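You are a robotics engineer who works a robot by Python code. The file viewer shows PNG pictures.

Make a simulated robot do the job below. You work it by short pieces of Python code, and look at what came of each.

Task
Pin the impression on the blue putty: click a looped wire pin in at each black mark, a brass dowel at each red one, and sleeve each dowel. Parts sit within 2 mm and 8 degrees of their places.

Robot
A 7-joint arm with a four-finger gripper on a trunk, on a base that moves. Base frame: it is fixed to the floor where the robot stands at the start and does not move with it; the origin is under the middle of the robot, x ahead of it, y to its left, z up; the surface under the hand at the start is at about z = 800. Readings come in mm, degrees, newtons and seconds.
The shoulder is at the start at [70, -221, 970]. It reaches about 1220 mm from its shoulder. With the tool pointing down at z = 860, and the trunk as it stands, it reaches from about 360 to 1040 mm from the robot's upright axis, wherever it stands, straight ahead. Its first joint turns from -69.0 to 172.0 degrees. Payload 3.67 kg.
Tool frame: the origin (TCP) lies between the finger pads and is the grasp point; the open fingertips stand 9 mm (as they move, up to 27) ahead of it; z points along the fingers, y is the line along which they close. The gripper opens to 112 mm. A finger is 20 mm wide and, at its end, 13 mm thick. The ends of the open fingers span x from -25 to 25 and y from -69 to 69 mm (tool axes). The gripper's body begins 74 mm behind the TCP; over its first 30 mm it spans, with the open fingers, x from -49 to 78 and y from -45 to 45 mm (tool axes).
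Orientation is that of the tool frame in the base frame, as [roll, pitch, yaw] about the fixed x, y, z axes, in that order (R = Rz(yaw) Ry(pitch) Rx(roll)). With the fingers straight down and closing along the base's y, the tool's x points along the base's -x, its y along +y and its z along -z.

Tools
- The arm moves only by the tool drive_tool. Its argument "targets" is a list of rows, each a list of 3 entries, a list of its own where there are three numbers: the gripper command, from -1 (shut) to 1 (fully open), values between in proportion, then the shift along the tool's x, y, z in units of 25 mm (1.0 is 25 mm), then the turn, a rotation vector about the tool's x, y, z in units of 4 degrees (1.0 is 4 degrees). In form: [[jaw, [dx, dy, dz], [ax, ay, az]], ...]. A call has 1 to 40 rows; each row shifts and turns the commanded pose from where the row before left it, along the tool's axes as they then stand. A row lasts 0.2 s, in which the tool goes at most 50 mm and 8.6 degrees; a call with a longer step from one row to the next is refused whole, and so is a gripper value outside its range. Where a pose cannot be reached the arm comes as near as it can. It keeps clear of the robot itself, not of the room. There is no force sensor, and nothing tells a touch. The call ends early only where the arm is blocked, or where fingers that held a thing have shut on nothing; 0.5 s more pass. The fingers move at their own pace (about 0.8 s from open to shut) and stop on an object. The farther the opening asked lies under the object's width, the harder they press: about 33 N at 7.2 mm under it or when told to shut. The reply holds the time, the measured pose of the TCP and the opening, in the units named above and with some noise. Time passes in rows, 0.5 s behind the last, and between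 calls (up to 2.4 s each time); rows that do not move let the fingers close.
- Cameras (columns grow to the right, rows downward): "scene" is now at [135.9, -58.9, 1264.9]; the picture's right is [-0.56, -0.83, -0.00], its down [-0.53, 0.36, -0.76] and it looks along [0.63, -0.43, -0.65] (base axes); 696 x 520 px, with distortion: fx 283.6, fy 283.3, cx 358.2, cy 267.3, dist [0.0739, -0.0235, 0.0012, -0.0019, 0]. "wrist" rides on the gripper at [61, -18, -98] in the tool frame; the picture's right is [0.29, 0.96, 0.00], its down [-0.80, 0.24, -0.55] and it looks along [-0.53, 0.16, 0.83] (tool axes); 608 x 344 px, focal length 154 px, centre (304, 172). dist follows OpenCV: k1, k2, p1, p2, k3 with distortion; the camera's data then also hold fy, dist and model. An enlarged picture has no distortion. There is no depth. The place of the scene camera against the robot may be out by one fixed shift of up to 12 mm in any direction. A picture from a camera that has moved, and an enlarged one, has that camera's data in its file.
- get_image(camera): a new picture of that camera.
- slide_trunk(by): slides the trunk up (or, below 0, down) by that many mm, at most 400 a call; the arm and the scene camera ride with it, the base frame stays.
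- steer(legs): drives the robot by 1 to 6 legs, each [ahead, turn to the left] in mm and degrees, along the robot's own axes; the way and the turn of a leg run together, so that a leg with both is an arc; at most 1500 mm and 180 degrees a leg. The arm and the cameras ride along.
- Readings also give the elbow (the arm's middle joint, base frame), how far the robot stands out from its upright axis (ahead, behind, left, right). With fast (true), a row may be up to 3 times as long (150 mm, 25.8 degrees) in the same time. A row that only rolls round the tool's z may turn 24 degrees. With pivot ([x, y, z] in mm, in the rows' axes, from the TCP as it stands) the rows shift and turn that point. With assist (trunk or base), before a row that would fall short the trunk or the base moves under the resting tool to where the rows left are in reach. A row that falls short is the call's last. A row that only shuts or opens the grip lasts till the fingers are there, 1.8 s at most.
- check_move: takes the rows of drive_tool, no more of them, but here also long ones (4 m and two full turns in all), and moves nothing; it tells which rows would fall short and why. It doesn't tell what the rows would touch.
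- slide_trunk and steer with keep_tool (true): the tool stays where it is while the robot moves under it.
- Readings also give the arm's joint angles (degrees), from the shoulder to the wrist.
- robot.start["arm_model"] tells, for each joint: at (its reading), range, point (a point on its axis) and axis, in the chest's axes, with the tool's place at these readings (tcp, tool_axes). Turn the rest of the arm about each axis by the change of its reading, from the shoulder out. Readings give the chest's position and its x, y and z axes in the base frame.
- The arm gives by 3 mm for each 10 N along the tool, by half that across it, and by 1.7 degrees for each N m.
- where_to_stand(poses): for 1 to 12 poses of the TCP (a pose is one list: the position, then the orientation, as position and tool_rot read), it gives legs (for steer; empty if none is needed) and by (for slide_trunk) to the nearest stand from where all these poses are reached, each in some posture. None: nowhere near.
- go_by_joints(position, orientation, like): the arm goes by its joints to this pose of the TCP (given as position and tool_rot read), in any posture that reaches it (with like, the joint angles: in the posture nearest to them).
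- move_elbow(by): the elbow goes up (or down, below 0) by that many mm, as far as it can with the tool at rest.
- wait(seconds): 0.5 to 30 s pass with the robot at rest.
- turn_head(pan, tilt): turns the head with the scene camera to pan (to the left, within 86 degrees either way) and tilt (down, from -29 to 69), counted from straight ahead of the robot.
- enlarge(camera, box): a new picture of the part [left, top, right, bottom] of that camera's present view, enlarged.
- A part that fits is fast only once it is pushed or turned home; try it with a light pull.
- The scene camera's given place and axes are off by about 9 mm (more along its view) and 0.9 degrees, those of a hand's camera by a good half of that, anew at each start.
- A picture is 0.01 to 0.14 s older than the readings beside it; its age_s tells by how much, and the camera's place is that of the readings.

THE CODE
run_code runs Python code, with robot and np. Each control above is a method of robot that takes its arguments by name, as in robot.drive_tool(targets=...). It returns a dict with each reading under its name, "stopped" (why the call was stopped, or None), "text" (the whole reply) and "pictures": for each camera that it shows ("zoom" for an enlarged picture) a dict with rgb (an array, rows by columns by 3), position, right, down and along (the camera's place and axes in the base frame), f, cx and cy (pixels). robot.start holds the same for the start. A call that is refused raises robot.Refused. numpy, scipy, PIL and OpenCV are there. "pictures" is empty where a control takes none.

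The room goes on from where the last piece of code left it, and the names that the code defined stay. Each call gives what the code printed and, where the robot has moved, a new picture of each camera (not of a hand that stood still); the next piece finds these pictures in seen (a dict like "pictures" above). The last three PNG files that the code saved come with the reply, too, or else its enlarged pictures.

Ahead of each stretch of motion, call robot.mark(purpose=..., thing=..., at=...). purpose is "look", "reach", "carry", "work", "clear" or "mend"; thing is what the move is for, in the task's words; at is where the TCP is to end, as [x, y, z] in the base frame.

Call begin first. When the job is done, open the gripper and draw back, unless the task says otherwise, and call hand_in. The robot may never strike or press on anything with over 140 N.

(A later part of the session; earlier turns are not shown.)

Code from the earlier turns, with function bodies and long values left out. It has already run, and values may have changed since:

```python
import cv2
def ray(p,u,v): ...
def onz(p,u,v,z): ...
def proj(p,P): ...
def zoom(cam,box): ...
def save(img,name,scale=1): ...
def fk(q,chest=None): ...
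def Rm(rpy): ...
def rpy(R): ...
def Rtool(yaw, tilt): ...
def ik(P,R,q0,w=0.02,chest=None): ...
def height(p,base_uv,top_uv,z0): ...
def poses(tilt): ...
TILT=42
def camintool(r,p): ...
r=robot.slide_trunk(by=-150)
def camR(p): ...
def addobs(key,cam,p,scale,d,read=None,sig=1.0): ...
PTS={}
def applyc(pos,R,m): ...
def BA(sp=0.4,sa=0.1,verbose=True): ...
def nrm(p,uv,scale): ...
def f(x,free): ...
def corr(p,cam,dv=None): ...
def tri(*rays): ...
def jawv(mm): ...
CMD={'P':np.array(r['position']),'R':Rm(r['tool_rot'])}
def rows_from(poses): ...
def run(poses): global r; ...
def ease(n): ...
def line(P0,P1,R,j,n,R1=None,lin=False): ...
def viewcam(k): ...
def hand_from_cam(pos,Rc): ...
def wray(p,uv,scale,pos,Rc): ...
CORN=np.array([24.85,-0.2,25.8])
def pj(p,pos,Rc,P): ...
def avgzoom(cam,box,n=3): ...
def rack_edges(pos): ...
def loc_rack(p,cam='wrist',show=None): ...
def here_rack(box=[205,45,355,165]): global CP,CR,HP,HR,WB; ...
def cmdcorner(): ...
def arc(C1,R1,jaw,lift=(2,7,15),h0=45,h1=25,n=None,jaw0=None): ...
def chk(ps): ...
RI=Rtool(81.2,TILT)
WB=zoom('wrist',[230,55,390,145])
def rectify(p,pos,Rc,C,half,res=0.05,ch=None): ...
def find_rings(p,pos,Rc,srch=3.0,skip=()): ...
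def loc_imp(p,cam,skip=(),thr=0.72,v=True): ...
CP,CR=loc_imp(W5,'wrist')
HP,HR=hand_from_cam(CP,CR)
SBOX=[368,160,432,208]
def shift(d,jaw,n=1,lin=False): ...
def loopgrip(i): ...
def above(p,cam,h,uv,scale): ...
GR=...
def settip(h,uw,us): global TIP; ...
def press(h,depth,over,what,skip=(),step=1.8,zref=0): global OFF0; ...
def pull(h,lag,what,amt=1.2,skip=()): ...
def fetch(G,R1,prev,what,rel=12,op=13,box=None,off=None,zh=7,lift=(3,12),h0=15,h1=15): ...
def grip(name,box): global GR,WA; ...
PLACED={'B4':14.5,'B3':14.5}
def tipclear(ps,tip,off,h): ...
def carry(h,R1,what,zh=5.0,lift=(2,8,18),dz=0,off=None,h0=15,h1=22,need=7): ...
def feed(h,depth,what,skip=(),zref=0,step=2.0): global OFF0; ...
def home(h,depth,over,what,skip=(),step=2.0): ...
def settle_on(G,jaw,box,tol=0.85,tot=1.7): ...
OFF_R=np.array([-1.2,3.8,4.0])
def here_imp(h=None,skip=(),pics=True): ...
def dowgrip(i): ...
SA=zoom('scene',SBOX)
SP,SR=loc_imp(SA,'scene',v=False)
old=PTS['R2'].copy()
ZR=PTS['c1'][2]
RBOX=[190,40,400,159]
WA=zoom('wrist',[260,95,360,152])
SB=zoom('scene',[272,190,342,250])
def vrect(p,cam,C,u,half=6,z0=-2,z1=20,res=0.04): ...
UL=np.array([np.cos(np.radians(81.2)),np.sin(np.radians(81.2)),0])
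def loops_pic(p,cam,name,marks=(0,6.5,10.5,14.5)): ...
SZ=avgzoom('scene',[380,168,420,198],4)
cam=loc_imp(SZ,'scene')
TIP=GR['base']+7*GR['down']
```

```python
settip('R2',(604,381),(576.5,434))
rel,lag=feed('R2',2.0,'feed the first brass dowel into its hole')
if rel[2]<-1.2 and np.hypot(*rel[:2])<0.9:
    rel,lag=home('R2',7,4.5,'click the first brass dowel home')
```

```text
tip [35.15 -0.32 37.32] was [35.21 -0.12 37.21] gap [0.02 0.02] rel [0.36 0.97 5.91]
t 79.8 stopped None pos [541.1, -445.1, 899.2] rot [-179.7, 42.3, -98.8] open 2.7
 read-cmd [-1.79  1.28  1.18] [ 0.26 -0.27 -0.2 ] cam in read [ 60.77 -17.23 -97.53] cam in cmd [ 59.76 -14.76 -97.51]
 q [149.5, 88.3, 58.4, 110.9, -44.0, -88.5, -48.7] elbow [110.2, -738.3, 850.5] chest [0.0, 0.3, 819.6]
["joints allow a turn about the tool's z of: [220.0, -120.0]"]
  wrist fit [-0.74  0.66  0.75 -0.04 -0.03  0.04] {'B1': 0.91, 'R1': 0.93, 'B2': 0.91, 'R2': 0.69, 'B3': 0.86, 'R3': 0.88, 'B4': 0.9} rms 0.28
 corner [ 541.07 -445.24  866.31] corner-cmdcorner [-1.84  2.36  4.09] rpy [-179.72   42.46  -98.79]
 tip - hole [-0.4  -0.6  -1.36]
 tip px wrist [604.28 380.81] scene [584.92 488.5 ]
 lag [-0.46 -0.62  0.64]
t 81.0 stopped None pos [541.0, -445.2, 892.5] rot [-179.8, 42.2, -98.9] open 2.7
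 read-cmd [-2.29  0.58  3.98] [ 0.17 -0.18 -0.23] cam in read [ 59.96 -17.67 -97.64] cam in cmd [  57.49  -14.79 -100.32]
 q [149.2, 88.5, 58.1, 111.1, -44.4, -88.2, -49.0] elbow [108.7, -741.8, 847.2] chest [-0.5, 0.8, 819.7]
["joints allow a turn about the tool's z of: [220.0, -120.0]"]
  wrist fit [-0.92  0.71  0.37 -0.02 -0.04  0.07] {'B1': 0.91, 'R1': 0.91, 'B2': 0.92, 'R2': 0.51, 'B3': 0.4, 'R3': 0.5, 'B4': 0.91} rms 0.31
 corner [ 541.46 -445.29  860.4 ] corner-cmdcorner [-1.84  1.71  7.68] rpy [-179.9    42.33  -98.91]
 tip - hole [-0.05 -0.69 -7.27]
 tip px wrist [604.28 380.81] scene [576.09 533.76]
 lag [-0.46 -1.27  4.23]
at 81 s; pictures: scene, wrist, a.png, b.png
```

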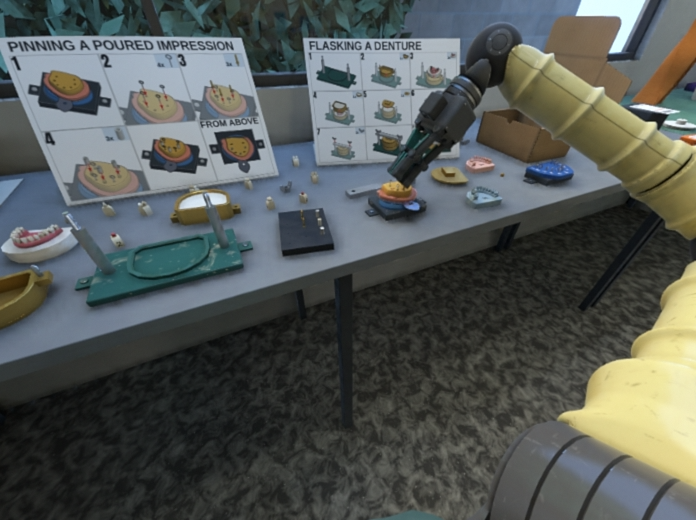

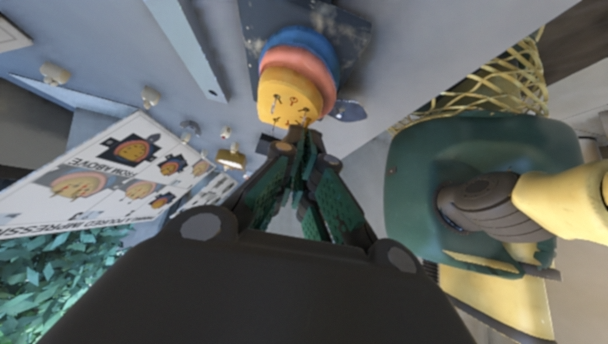

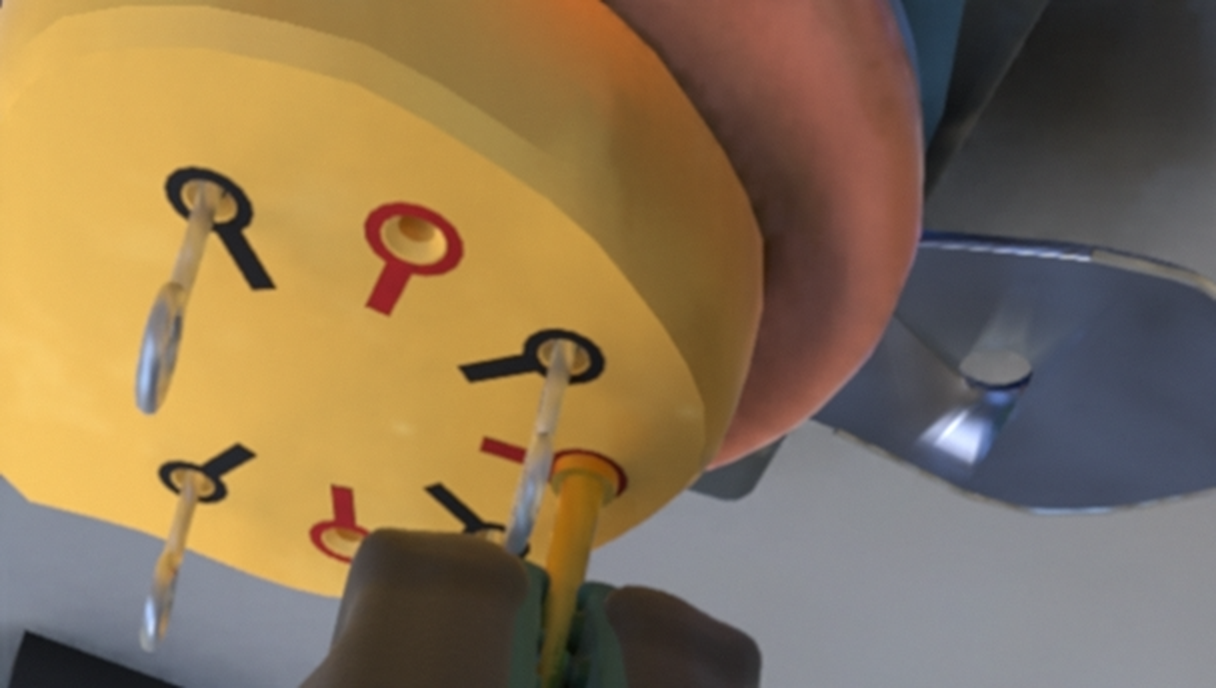

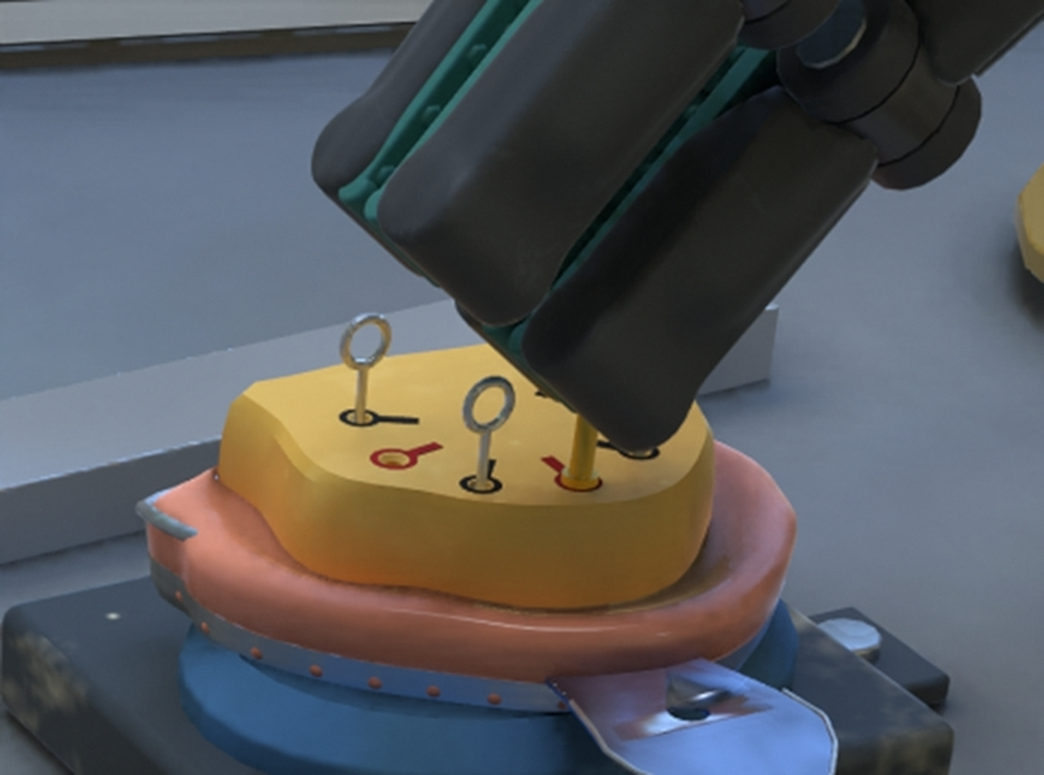

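```python
def pull(h,lag,what,amt=1.3):
    d=np.array([lag[0]*.6,lag[1]*.6,lag[2]+amt])
    robot.mark(purpose='work',thing=what,at=list(map(float,CMD['P']+d)))
    shift(d,-1,3); here_imp(h); lag=HP+HR@CORN-cmdcorner()-OFF0; print(' lag',lag); return HP+HR@TIP-PTS[h],lag
rel,lag=pull('R2',lag,'light pull on the first brass dowel')
```

```text
t 81.8 stopped None pos [541.1, -445.4, 892.5] rot [-180.0, 42.3, -99.0] open 2.7
 read-cmd [-1.92  1.14 -1.55] [ 0.3  -0.05 -0.2 ] cam in read [ 59.7  -17.86 -97.18] cam in cmd [ 60.66 -15.41 -95.19]
 q [149.2, 88.5, 58.1, 111.1, -44.2, -88.3, -48.9] elbow [108.7, -741.8, 847.2] chest [-0.1, 0.5, 819.3]
["joints allow a turn about the tool's z of: [220.0, -120.0]"]
  wrist fit [-0.67  0.95 -0.08 -0.02 -0.02  0.05] {'B1': 0.91, 'R1': 0.91, 'B2': 0.92, 'R2': 0.51, 'B3': 0.38, 'R3': 0.49, 'B4': 0.9} rms 0.26
 corner [ 541.48 -445.38  860.47] corner-cmdcorner [-1.55  2.38  2.22] rpy [179.91  42.4  -99.01]
 tip - hole [-0.06 -0.75 -7.21]
 tip px wrist [604.28 380.81] scene [579.59 529.22]
 lag [-0.17 -0.6  -1.24]
at 82 s; pictures: scene, wrist, a.png, b.png
```

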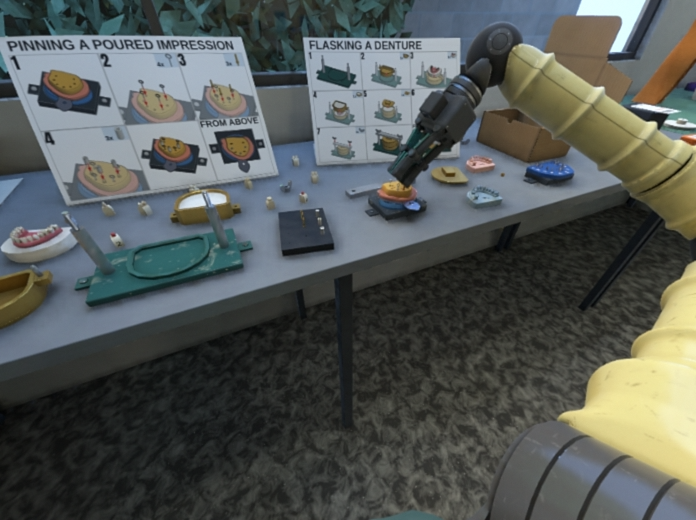

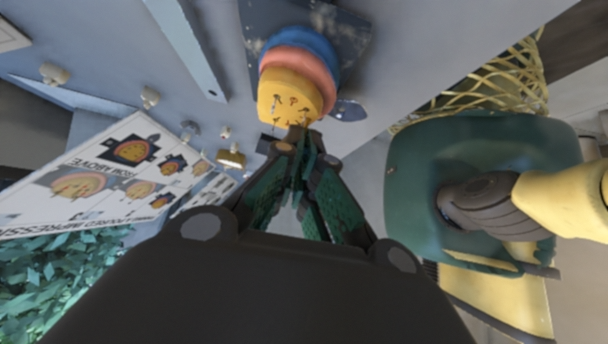

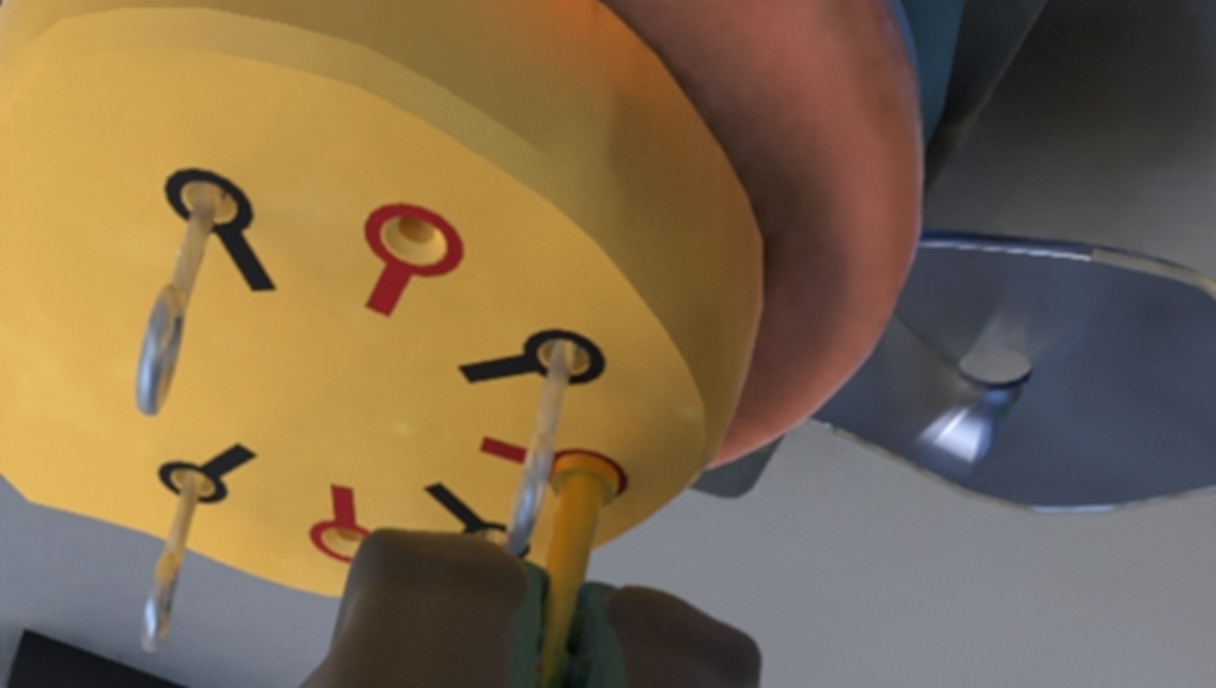

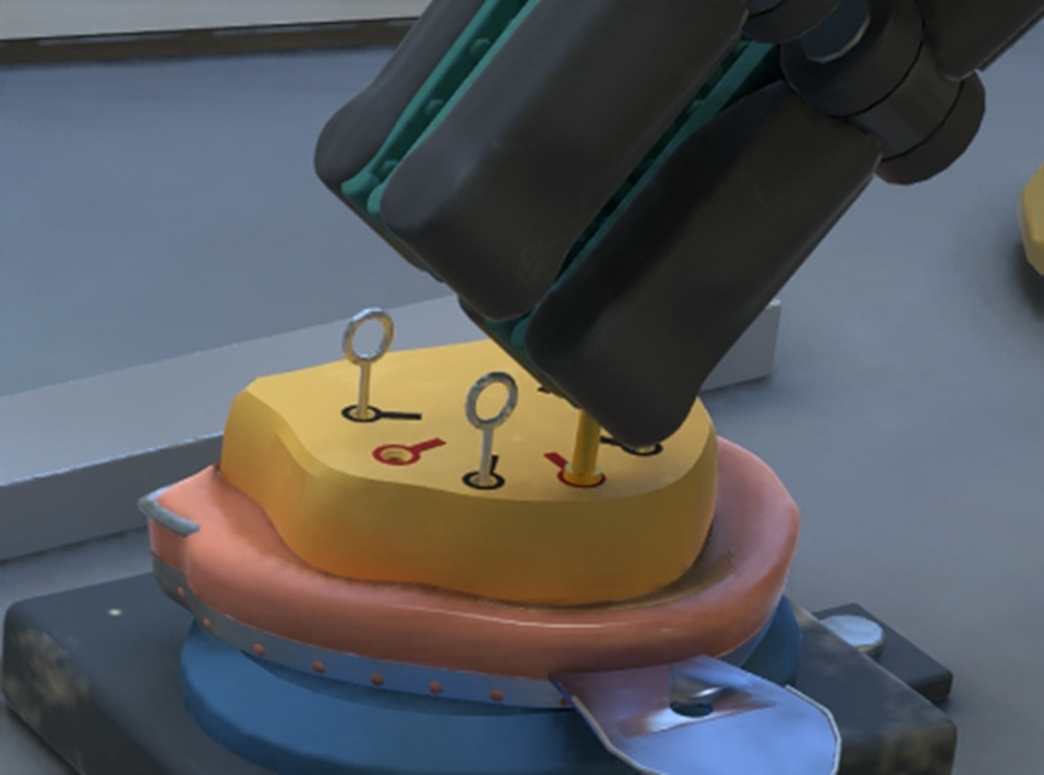

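```python
PLACED['R2']=18
def fetch(G,R1,prev,what,rel=12,op=13,box=None,off=None,zh=7,lift=(3,12),h0=15,h1=15):
    off=OFF_R if off is None else off
    robot.mark(purpose='clear',thing=prev,at=list(map(float,CMD['P'])))
    c0=HP+HR@CORN
    run([(CMD['P'],CMD['R'],jawv(rel))])
    try:
        here_imp(pics=False); print(' hand sprang by',HP+HR@CORN-c0)
    except Exception as e: print('no fit')
    ps=arc(G+[0,0,zh]-off,R1,jawv(op),lift=lift,h0=h0,h1=h1,jaw0=jawv(rel)); chk(ps)
    robot.mark(purpose='reach',thing=what,at=list(map(float,ps[-1][0]-[0,0,zh])))
    run(ps); here_rack(box); print(' at hover',HP+HR@CORN-G)
RS=Rtool(-8.8,TILT); RBOX=[200,5,440,150]
fetch(dowgrip(2),RS,'first brass dowel','second brass dowel',rel=10,op=13.5,box=RBOX,lift=(4,16),off=np.array([-1.5,3.0,3.2]),zh=9,h1=20)
SA=zoom('scene',SBOX); save(SA,'c.png',1.5)
if np.linalg.norm((HP+HR@CORN-dowgrip(2))[:2])<3 and settle_on(dowgrip(2),jawv(13.5),RBOX): grip('d2',RBOX)
WA=zoom('wrist',[260,95,360,152]); save(WB,'a.png',2); save(WA,'b.png',2)
```

```text
t 82.4 stopped None pos [541.0, -444.9, 892.2] rot [179.6, 41.9, -99.4] open 10.0
 read-cmd [-2.02  1.64 -1.85] [-0.05  0.31 -0.33] cam in read [ 59.93 -18.93 -98.92] cam in cmd [ 60.17 -16.22 -96.77]
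 q [149.2, 88.2, 58.1, 110.9, -44.2, -88.6, -48.7] elbow [110.8, -737.8, 849.7] chest [-0.1, 0.3, 819.5]
["joints allow a turn about the tool's z of: [220.0, -120.0]"]
  wrist fit [-0.13  0.49  0.04  0.04  0.07  0.01] {'B1': 0.92, 'R1': 0.93, 'B2': 0.91, 'R2': 0.54, 'B3': 0.53, 'R3': 0.14, 'B4': 0.91} rms 0.3
 corner [ 541.41 -446.45  860.98] corner-cmdcorner [-1.62  1.31  2.74] rpy [179.43  42.13 -99.39]
 hand sprang by [-0.07 -1.07  0.52]
18 max 21.545406930859485 6.6666666666666785 every row is in reach
t 86.5 stopped None pos [583.8, -237.3, 869.2] rot [179.6, 42.2, 171.0] open 14.0
 read-cmd [0.77 1.09 2.18] [ 0.26 -0.24  0.07] cam in read [ 60.7  -17.13 -96.74] cam in cmd [ 59.19 -16.23 -97.67]
 q [148.1, 59.5, 58.7, 138.5, -98.9, -78.2, 85.0] elbow [237.3, -654.8, 1054.2] chest [-0.1, 0.5, 819.2]
["joints allow a turn about the tool's z of: [80.0, -260.0]"]
 rack fit [ 0.7   1.03 -1.45  0.02  0.1  -0.01] inl 240 / 241 med 0.1
 corner [ 582.03 -235.49  836.27] corner-cmdcorner [0.22 2.92 5.05] rpy [179.81  42.3  171.26]
 at hover [ 1.72 -0.08 10.85]
t 87.5 stopped None pos [580.4, -236.7, 856.5] rot [179.7, 42.2, 171.1] open 14.0
 read-cmd [-0.91  1.61  0.33] [ 0.19 -0.23  0.1 ] cam in read [ 60.42 -16.38 -98.88] cam in cmd [ 61.42 -15.25 -99.62]
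 q [147.6, 59.5, 58.0, 139.6, -100.1, -77.8, 86.2] elbow [242.0, -652.5, 1053.2] chest [-0.1, 0.6, 819.2]
["joints allow a turn about the tool's z of: [80.0, -260.0]"]
 rack fit [ 0.78  0.8   0.5   0.15 -0.01 -0.11] inl 221 / 228 med 0.09
 corner [ 579.27 -234.03  824.52] corner-cmdcorner [-0.82  4.29  4.14] rpy [-179.95   42.27  171.47]
 err [ 1.04 -1.37  0.91] lat -1.2
t 87.9 stopped None pos [582.1, -237.9, 857.9] rot [179.7, 42.2, 171.1] open 14.0
 read-cmd [-0.05  1.5   1.  ] [ 0.19 -0.23  0.1 ] cam in read [ 60.04 -17.45 -97.86] cam in cmd [ 59.93 -16.29 -98.51]
 q [147.6, 59.6, 58.0, 139.4, -100.0, -77.8, 85.8] elbow [242.9, -653.5, 1054.3] chest [-0.1, 0.5, 819.2]
["joints allow a turn about the tool's z of: [80.0, -260.0]"]
 rack fit [ 1.98  0.81 -0.82  0.14  0.06 -0.26] inl 224 / 235 med 0.09
 corner [ 580.4  -235.28  825.5 ] corner-cmdcorner [-0.53  4.14  4.41] rpy [-179.94   42.24  171.48]
 err [-0.09 -0.12 -0.08] lat -0.14
t 88.5 stopped None pos [581.3, -237.6, 857.5] rot [-179.7, 41.8, 171.4] open 3.0
 read-cmd [-0.85  1.8   0.6 ] [-0.19  0.23 -0.  ] cam in read [ 61.39 -16.61 -98.  ] cam in cmd [ 61.43 -14.84 -99.45]
 q [147.7, 59.4, 57.9, 139.3, -99.7, -78.0, 85.7] elbow [241.7, -654.3, 1058.4] chest [-0.1, 0.5, 819.2]
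["joints allow a turn about the tool's z of: [80.0, -260.0]"]
 rack fit [ 0.3   1.46 -0.1   0.22  0.1  -0.2 ] inl 231 / 239 med 0.1
 corner [ 579.53 -235.43  825.36] corner-cmdcorner [-1.4   3.99  4.27] rpy [-179.47   42.    171.8 ]
{'base': array([30.2 ,  0.03, 33.01]), 'down': array([0.67, 0.01, 0.74])}
at 89 s; pictures: scene, wrist, c.png, a.png, b.png
```

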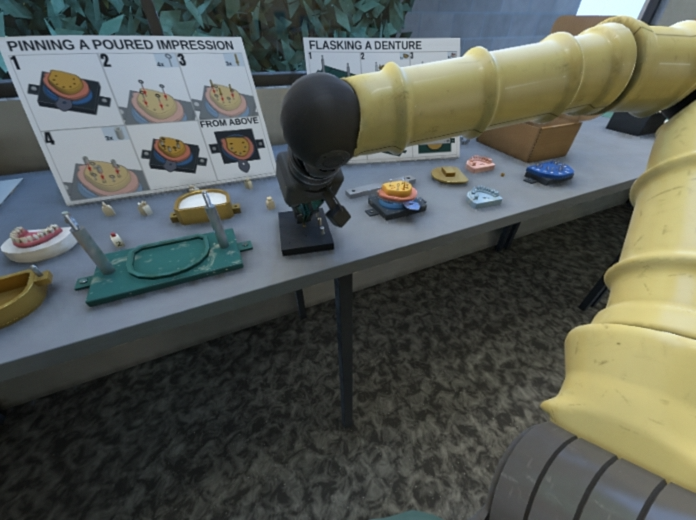

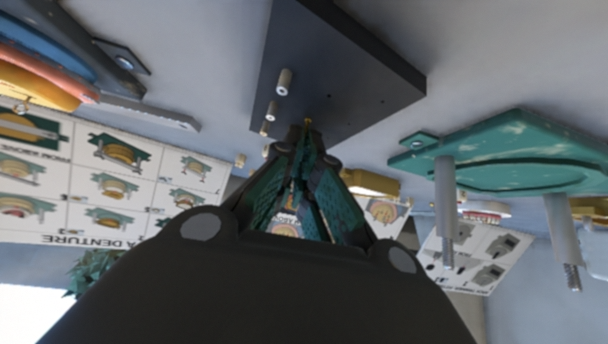

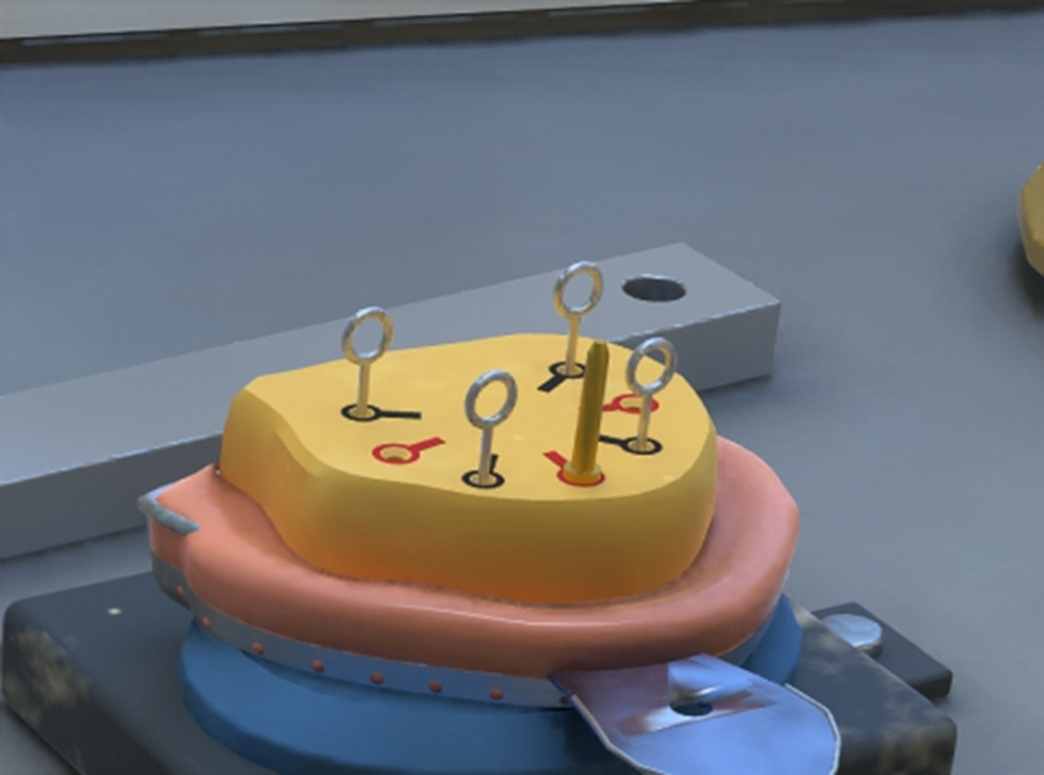

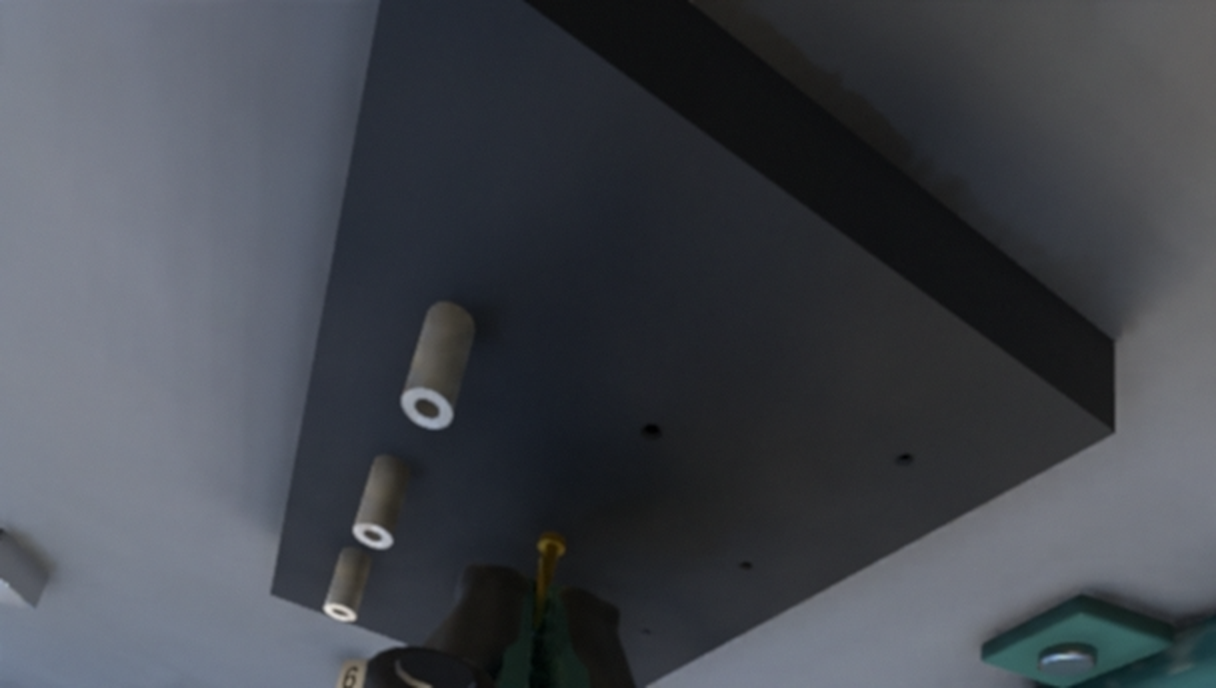

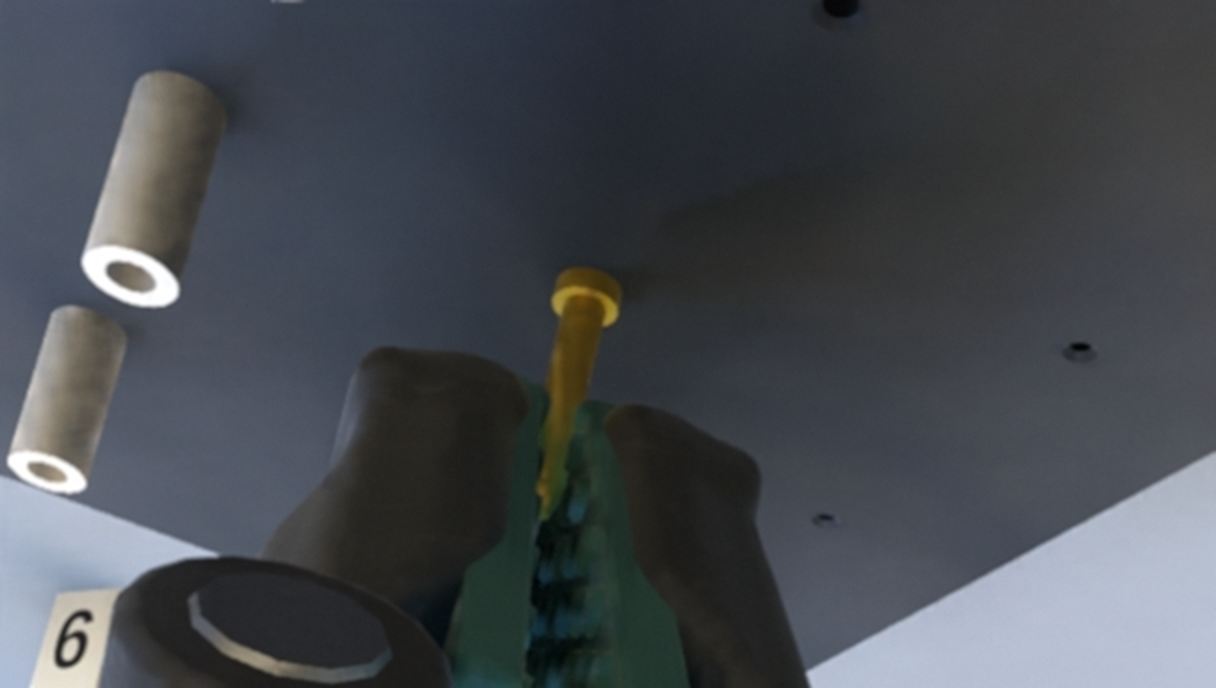

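```python
TIP=GR['base']+7*GR['down']
carry('R1',RS,'second brass dowel to a red mark',zh=6.5,h0=20,off=np.array([-1.0,3.3,4.0])); WBOX=[260,70,400,149]; here_imp('R1')
```

```text
h1 52 {'B4': 17.6, 'B3': 14.7, 'B2': 7.0, 'B1': 8.3, 'R2': 12.2}
13 max 39.4552296326056 1.974743466454578e-15 every row is in reach
t 91.6 stopped None pos [554.9, -466.2, 907.8] rot [-179.8, 41.8, 170.9] open 3.0
 read-cmd [-0.22  1.68  1.33] [-0.12  0.22 -0.43] cam in read [ 59.91 -15.41 -99.65] cam in cmd [  59.08  -12.85 -101.27]
 q [154.0, 88.8, 62.6, 131.8, -97.5, -90.3, 49.9] elbow [104.1, -739.6, 852.5] chest [-0.1, 0.4, 819.0]
["joints allow a turn about the tool's z of: [120.0, -220.0]"]
  wrist fit [-0.11 -0.65 -0.07  0.01 -0.01  0.02] {'B1': 0.86, 'R1': 0.86, 'B2': 0.92, 'R2': 0.66, 'B3': 0.93, 'R3': 0.72, 'B4': 0.87} rms 0.2
 corner [ 552.83 -463.43  875.92] corner-cmdcorner [-1.06  4.46  5.25] rpy [-179.88   41.94  171.04]
 tip - hole [-0.08  1.14  7.75]
 tip px wrist [608.08 383.29] scene [635.71 346.6 ]
at 92 s; pictures: scene, wrist, a.png, b.png
```

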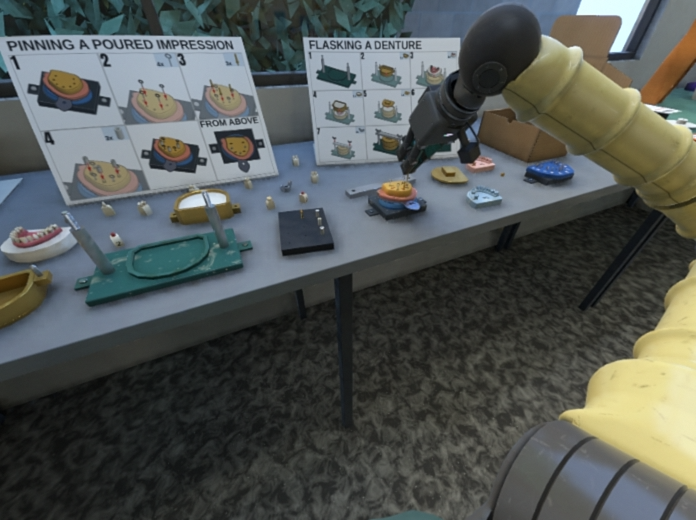

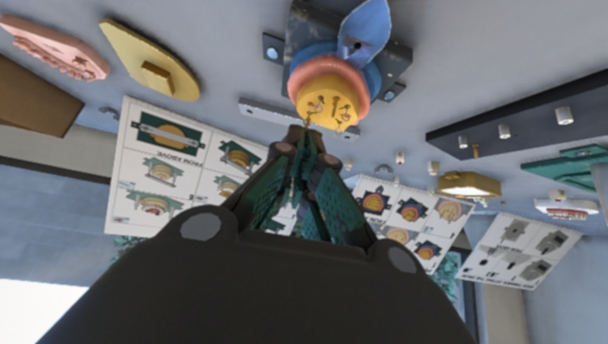

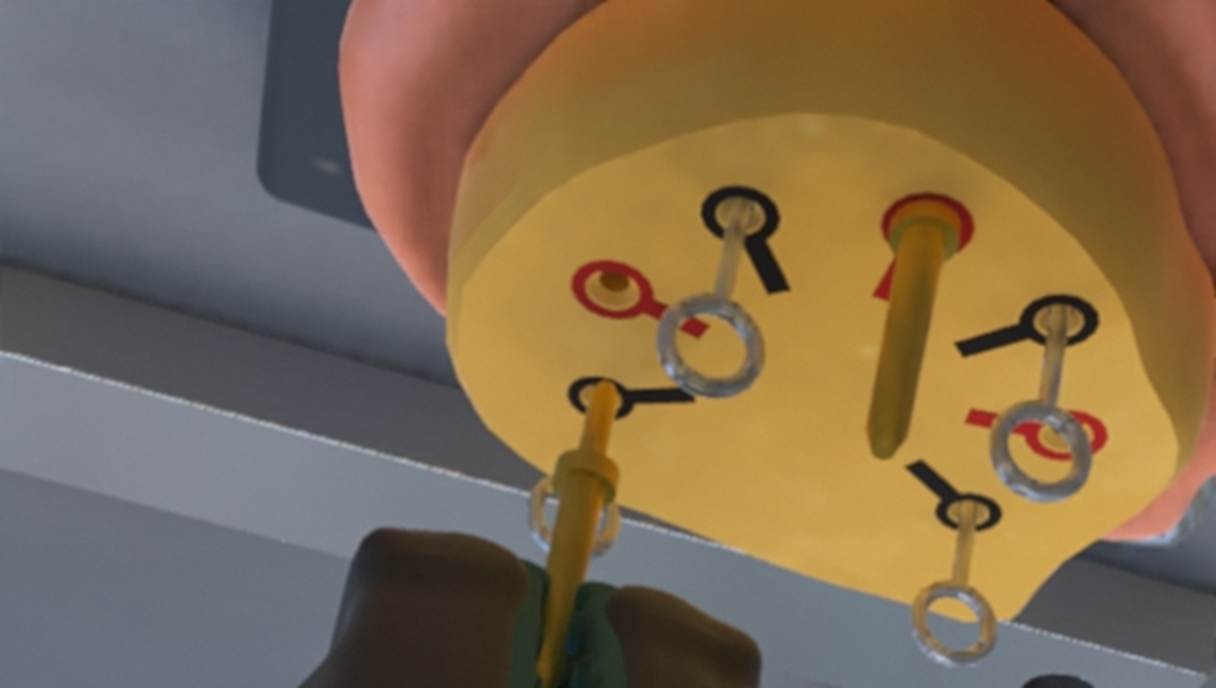

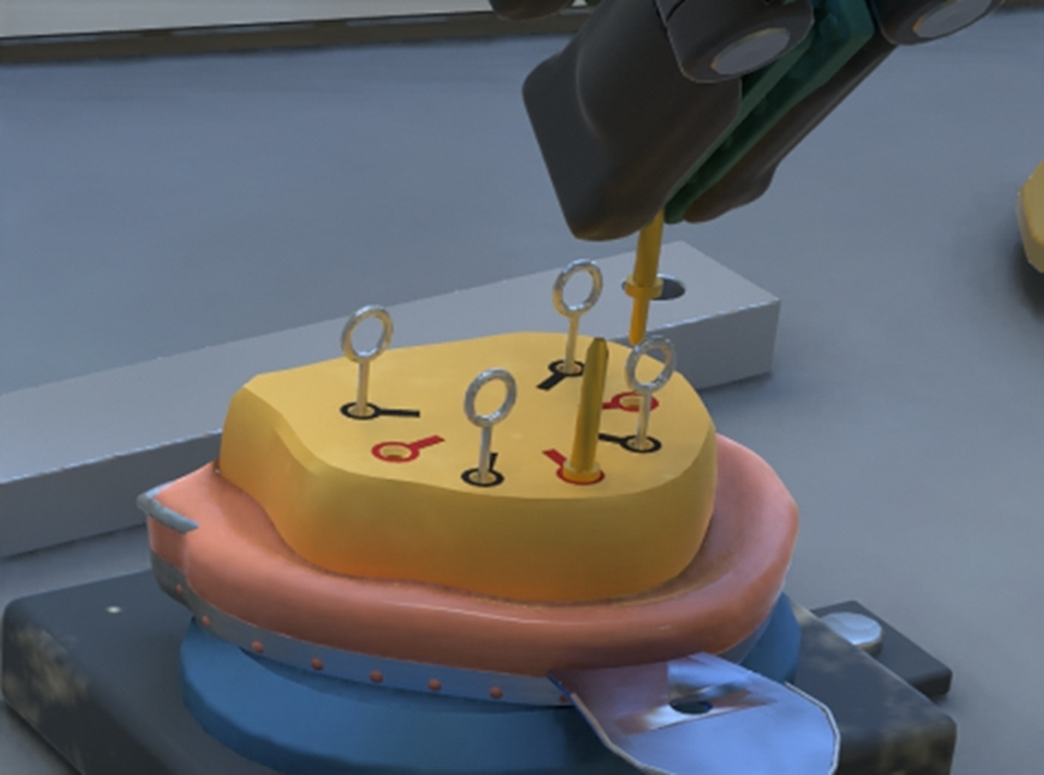

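```python
P,e=tri(wray(WA,(884,453),2,CP,CR),wray(SA,(599.5,340.5),1.5,SP,SR)); print('R2 top',P-PTS['R2'],e); DT={'R2':[P-PTS['R2']]}
settip('R1',(605.5,382),(636,345.5))
rel,lag=feed('R1',2.0,'feed the second brass dowel into its hole')
if rel[2]<-1.0 and np.hypot(*rel[:2])<0.9:
    rel,lag=home('R1',7,4.8,'click the second brass dowel home')
    if rel[2]<-6.7: rel,lag=pull('R1',lag,'light pull on the second brass dowel',amt=1.6)
```

```text
R2 top [-0.21 -0.29 17.56] [0.09123954649828259, 0.09123954649848802]
tip [34.81 -0.1  38.32] was [34.89  0.07 38.21] gap [0.09 0.09] rel [0.02 0.95 7.72]
t 92.9 stopped None pos [553.3, -466.7, 899.5] rot [179.8, 42.0, 170.8] open 3.0
 read-cmd [-1.8   2.13  2.75] [ 0.15 -0.02 -0.27] cam in read [ 61.43 -15.88 -96.41] cam in cmd [ 61.24 -13.62 -99.88]
 q [153.6, 89.8, 62.1, 132.5, -98.5, -89.7, 49.9] elbow [98.9, -743.6, 843.3] chest [-0.2, 0.7, 819.0]
["joints allow a turn about the tool's z of: [120.0, -220.0]"]
  wrist fit [-0.18  0.76 -0.24  0.01 -0.    0.01] {'B1': 0.62, 'R1': 0.79, 'B2': 0.92, 'R2': 0.66, 'B3': 0.93, 'R3': 0.7, 'B4': 0.83} rms 0.28
 corner [ 552.66 -464.61  865.82] corner-cmdcorner [-1.23  4.23  4.87] rpy [179.87  42.28 170.91]
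 tip - hole [-0.06 -0.19 -2.37]
 tip px wrist [605.38 383.35] scene [635.34 420.98]
 lag [-0.16 -0.23 -0.38]
t 94.1 stopped None pos [554.4, -467.2, 892.4] rot [-180.0, 42.5, 170.8] open 3.0
 read-cmd [-0.76  1.44  5.46] [-0.08 -0.49 -0.4 ] cam in read [ 61.49 -16.76 -99.07] cam in cmd [  59.51  -14.68 -103.31]
 q [153.4, 90.4, 61.8, 133.1, -99.4, -89.3, 50.0] elbow [98.5, -743.6, 840.4] chest [-0.5, 1.0, 819.2]
["joints allow a turn about the tool's z of: [120.0, -220.0]"]
  wrist fit [ 0.83  1.21  0.21 -0.02  0.03 -0.02] {'B1': 0.24, 'R1': 0.72, 'B2': 0.92, 'R2': 0.68, 'B3': 0.92, 'R3': 0.58, 'B4': 0.8} rms 0.23
 corner [ 552.43 -464.45  860.49] corner-cmdcorner [-1.51  4.2   9.35] rpy [179.89  42.62 170.84]
 tip - hole [-0.19 -0.06 -7.69]
 tip px wrist [605.38 383.35] scene [629.39 462.88]
 lag [-0.45 -0.27  4.1 ]
t 94.9 stopped None pos [554.6, -467.6, 892.3] rot [179.7, 42.0, 170.6] open 3.0
 read-cmd [-0.29  1.2  -0.35] [ 0.22 -0.04 -0.4 ] cam in read [ 61.11 -16.4  -99.65] cam in cmd [ 61.82 -14.61 -99.74]
 q [153.4, 90.2, 61.8, 132.8, -98.8, -89.4, 50.0] elbow [99.6, -741.9, 838.2] chest [0.5, -0.5, 819.9]
["joints allow a turn about the tool's z of: [120.0, -220.0]"]
  wrist fit [ 0.61  0.37  0.47 -0.    0.01  0.02] {'B1': 0.2, 'R1': 0.68, 'B2': 0.89, 'R2': 0.67, 'B3': 0.92, 'R3': 0.58, 'B4': 0.8} rms 0.18
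 corner [ 552.39 -464.65  860.33] corner-cmdcorner [-1.28  4.16  3.49] rpy [179.72  42.17 170.81]
 tip - hole [-0.35 -0.2  -7.86]
 tip px wrist [605.38 383.35] scene [632.32 459.79]
 lag [-0.21 -0.31 -1.76]
at 95 s; pictures: scene, wrist, a.png, b.png
```

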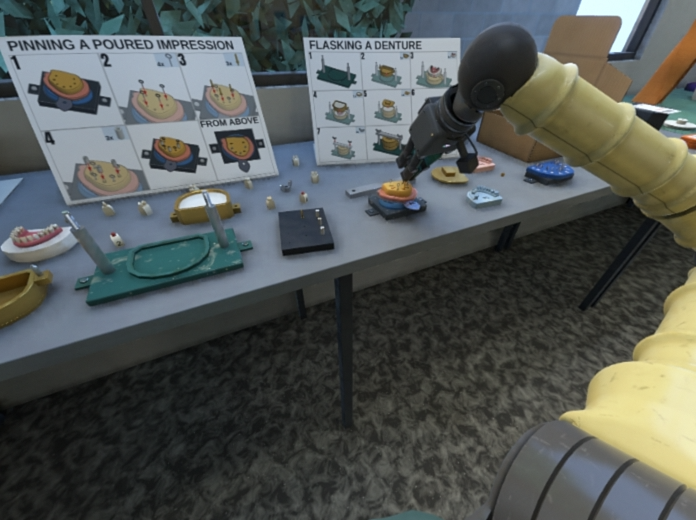

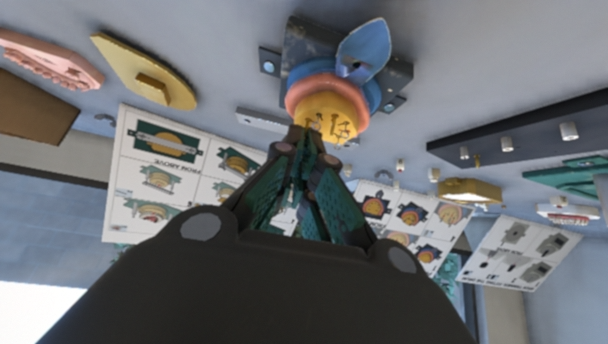

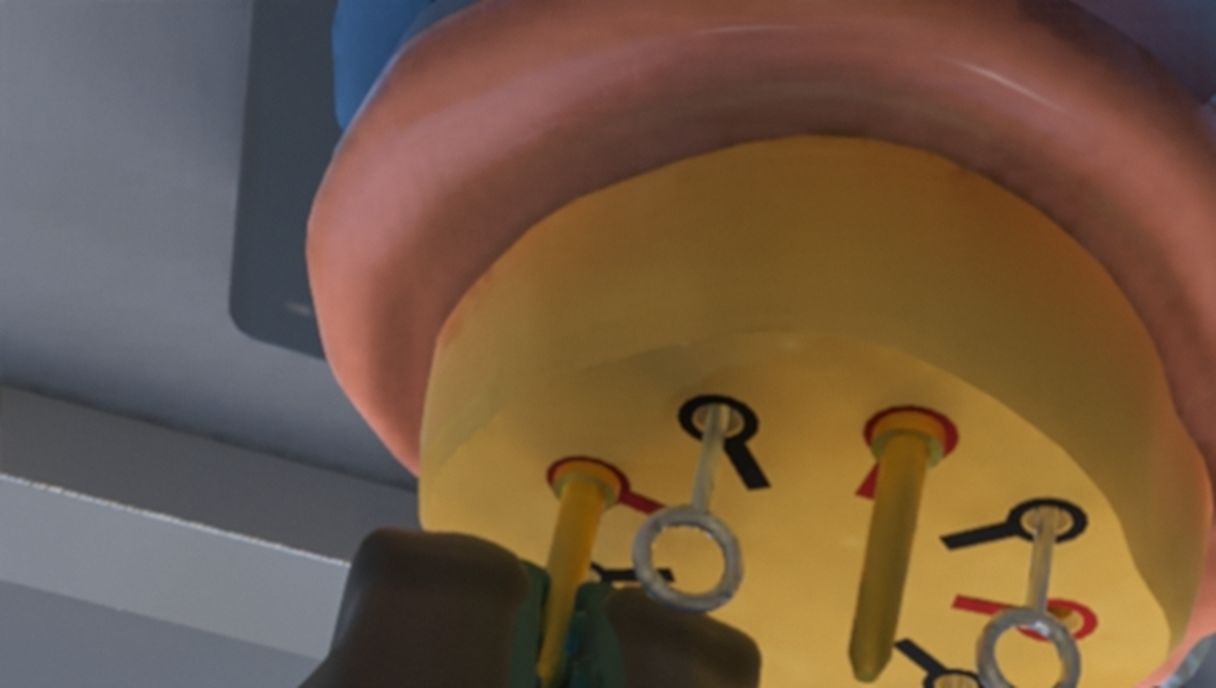

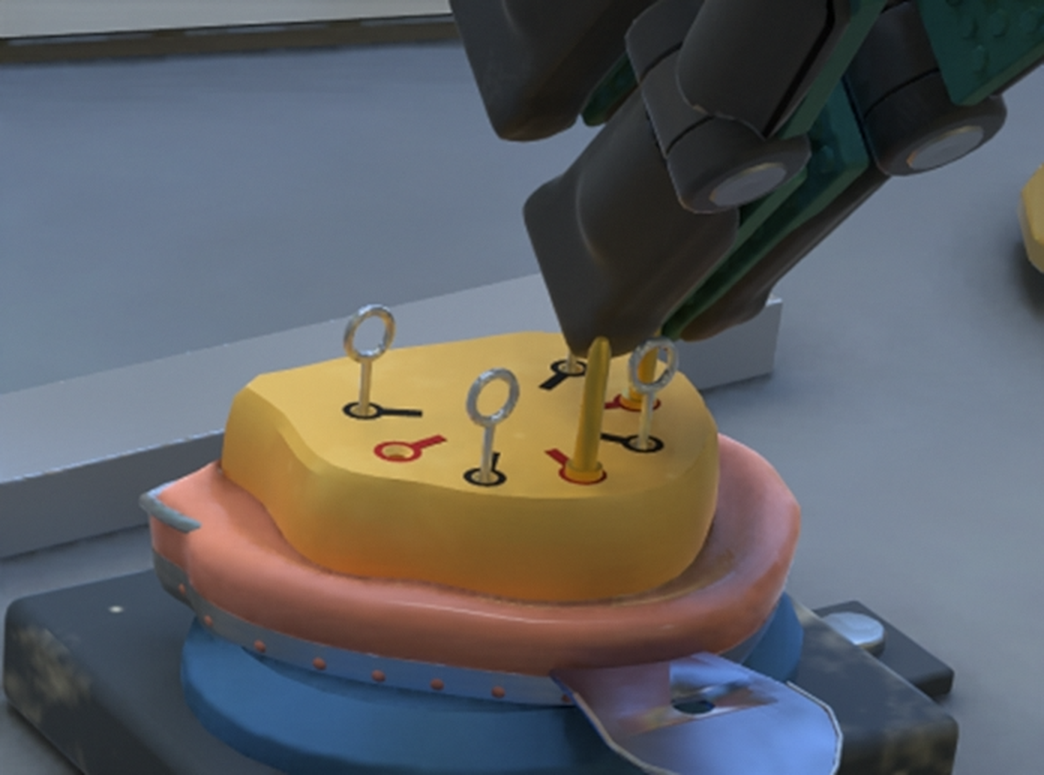

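```python
PLACED['R1']=18; RBOX=[210,0,470,150]
fetch(dowgrip(3),RS,'second brass dowel','third brass dowel',rel=10,op=13.5,box=RBOX,lift=(4,17),off=np.array([-0.7,3.9,4.3]),zh=9,h1=25)
SA=zoom('scene',SBOX); save(SA,'c.png',1.5)
if np.linalg.norm((HP+HR@CORN-dowgrip(3))[:2])<3 and settle_on(dowgrip(3),jawv(13.5),RBOX): grip('d3',RBOX)
WA=zoom('wrist',[260,95,360,152]); save(WB,'a.png',2); save(WA,'b.png',2)
```

```text
t 95.8 stopped None pos [553.1, -468.1, 890.8] rot [179.8, 42.0, 170.6] open 9.9
 read-cmd [-1.79  0.7  -1.85] [ 0.15 -0.02 -0.47] cam in read [ 59.41 -15.99 -99.84] cam in cmd [ 62.17 -14.76 -99.78]
 q [153.4, 90.4, 61.8, 132.9, -98.9, -89.5, 49.9] elbow [97.8, -741.2, 836.8] chest [0.6, -0.8, 820.0]
["joints allow a turn about the tool's z of: [120.0, -220.0]"]
  wrist fit [-0.13 -0.61  0.25  0.03 -0.03  0.02] {'B1': 0.63, 'R1': 0.66, 'B2': 0.91, 'R2': 0.67, 'B3': 0.93, 'R3': 0.6, 'B4': 0.81} rms 0.38
 corner [ 551.69 -465.63  859.44] corner-cmdcorner [-1.99  3.18  2.6 ] rpy [179.71  42.18 170.82]
 hand sprang by [-0.71 -0.98 -0.89]
12 max 38.398622063121294 1.2391562498275829e-15 every row is in reach
t 98.6 stopped None pos [612.2, -247.8, 866.3] rot [179.8, 42.0, 170.5] open 14.0
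 read-cmd [0.09 2.51 0.38] [ 0.15 -0.02 -0.57] cam in read [ 59.43 -18.51 -97.85] cam in cmd [ 59.56 -15.01 -98.41]
 q [140.8, 60.9, 64.3, 135.4, -101.3, -80.3, 82.1] elbow [259.3, -659.9, 1028.1] chest [1.1, 0.4, 820.3]
["joints allow a turn about the tool's z of: [90.0, -250.0]"]
 rack fit [ 1.44 -0.09 -1.26 -0.05  0.03  0.04] inl 177 / 179 med 0.02
 corner [ 610.42 -246.22  834.26] corner-cmdcorner [-0.47  4.11  4.14] rpy [179.7   42.31 170.8 ]
 at hover [0.23 0.21 8.84]
t 99.4 stopped None pos [612.0, -249.4, 856.6] rot [179.8, 42.0, 170.6] open 14.0
 read-cmd [ 0.11  1.12 -0.48] [ 0.15 -0.02 -0.47] cam in read [ 60.77 -16.13 -97.7 ] cam in cmd [ 61.26 -14.18 -97.44]
 q [140.3, 61.2, 63.6, 136.1, -102.4, -79.9, 82.8] elbow [259.7, -658.5, 1025.1] chest [1.0, 0.5, 820.3]
["joints allow a turn about the tool's z of: [90.0, -250.0]"]
 rack fit [ 0.27 -0.26 -1.7  -0.13 -0.01  0.01] inl 173 / 174 med 0.05
 corner [ 609.29 -246.7   823.68] corner-cmdcorner [-1.38  3.84  2.41] rpy [179.72  42.28 170.84]
 err [0.91 0.27 1.74] lat 0.42
t 99.9 stopped None pos [611.5, -249.4, 857.5] rot [179.8, 42.0, 170.6] open 14.0
 read-cmd [-1.12  0.9  -0.97] [ 0.15 -0.02 -0.47] cam in read [ 60.33 -15.34 -98.38] cam in cmd [ 62.02 -13.8  -98.54]
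 q [140.4, 61.1, 63.7, 135.9, -102.2, -79.9, 82.6] elbow [261.2, -660.4, 1023.4] chest [0.9, 0.6, 820.3]
["joints allow a turn about the tool's z of: [90.0, -250.0]"]
 rack fit [-0.29  0.08 -0.59 -0.1  -0.03  0.03] inl 175 / 175 med 0.01
 corner [ 609.97 -246.29  825.51] corner-cmdcorner [-1.43  4.03  2.84] rpy [179.67  42.26 170.82]
 err [ 0.23 -0.14 -0.09] lat -0.1
t 100.5 stopped None pos [611.6, -249.8, 857.2] rot [179.7, 42.0, 170.5] open 2.6
 read-cmd [-1.02  0.5  -1.27] [ 0.22 -0.04 -0.5 ] cam in read [ 60.31 -15.36 -98.39] cam in cmd [ 62.1  -14.18 -98.21]
 q [140.4, 61.2, 63.6, 135.9, -102.2, -79.8, 82.6] elbow [261.2, -660.4, 1023.4] chest [1.0, 0.6, 820.3]
["joints allow a turn about the tool's z of: [90.0, -250.0]"]
 rack fit [-0.27  0.16 -0.68 -0.1  -0.03  0.01] inl 170 / 170 med 0.01
 corner [ 610.   -246.62  825.31] corner-cmdcorner [-1.4   3.7   2.64] rpy [179.63  42.26 170.79]
{'base': array([30.67, -0.04, 32.52]), 'down': array([ 0.67, -0.  ,  0.74])}
at 101 s; pictures: scene, wrist, c.png, a.png, b.png
```

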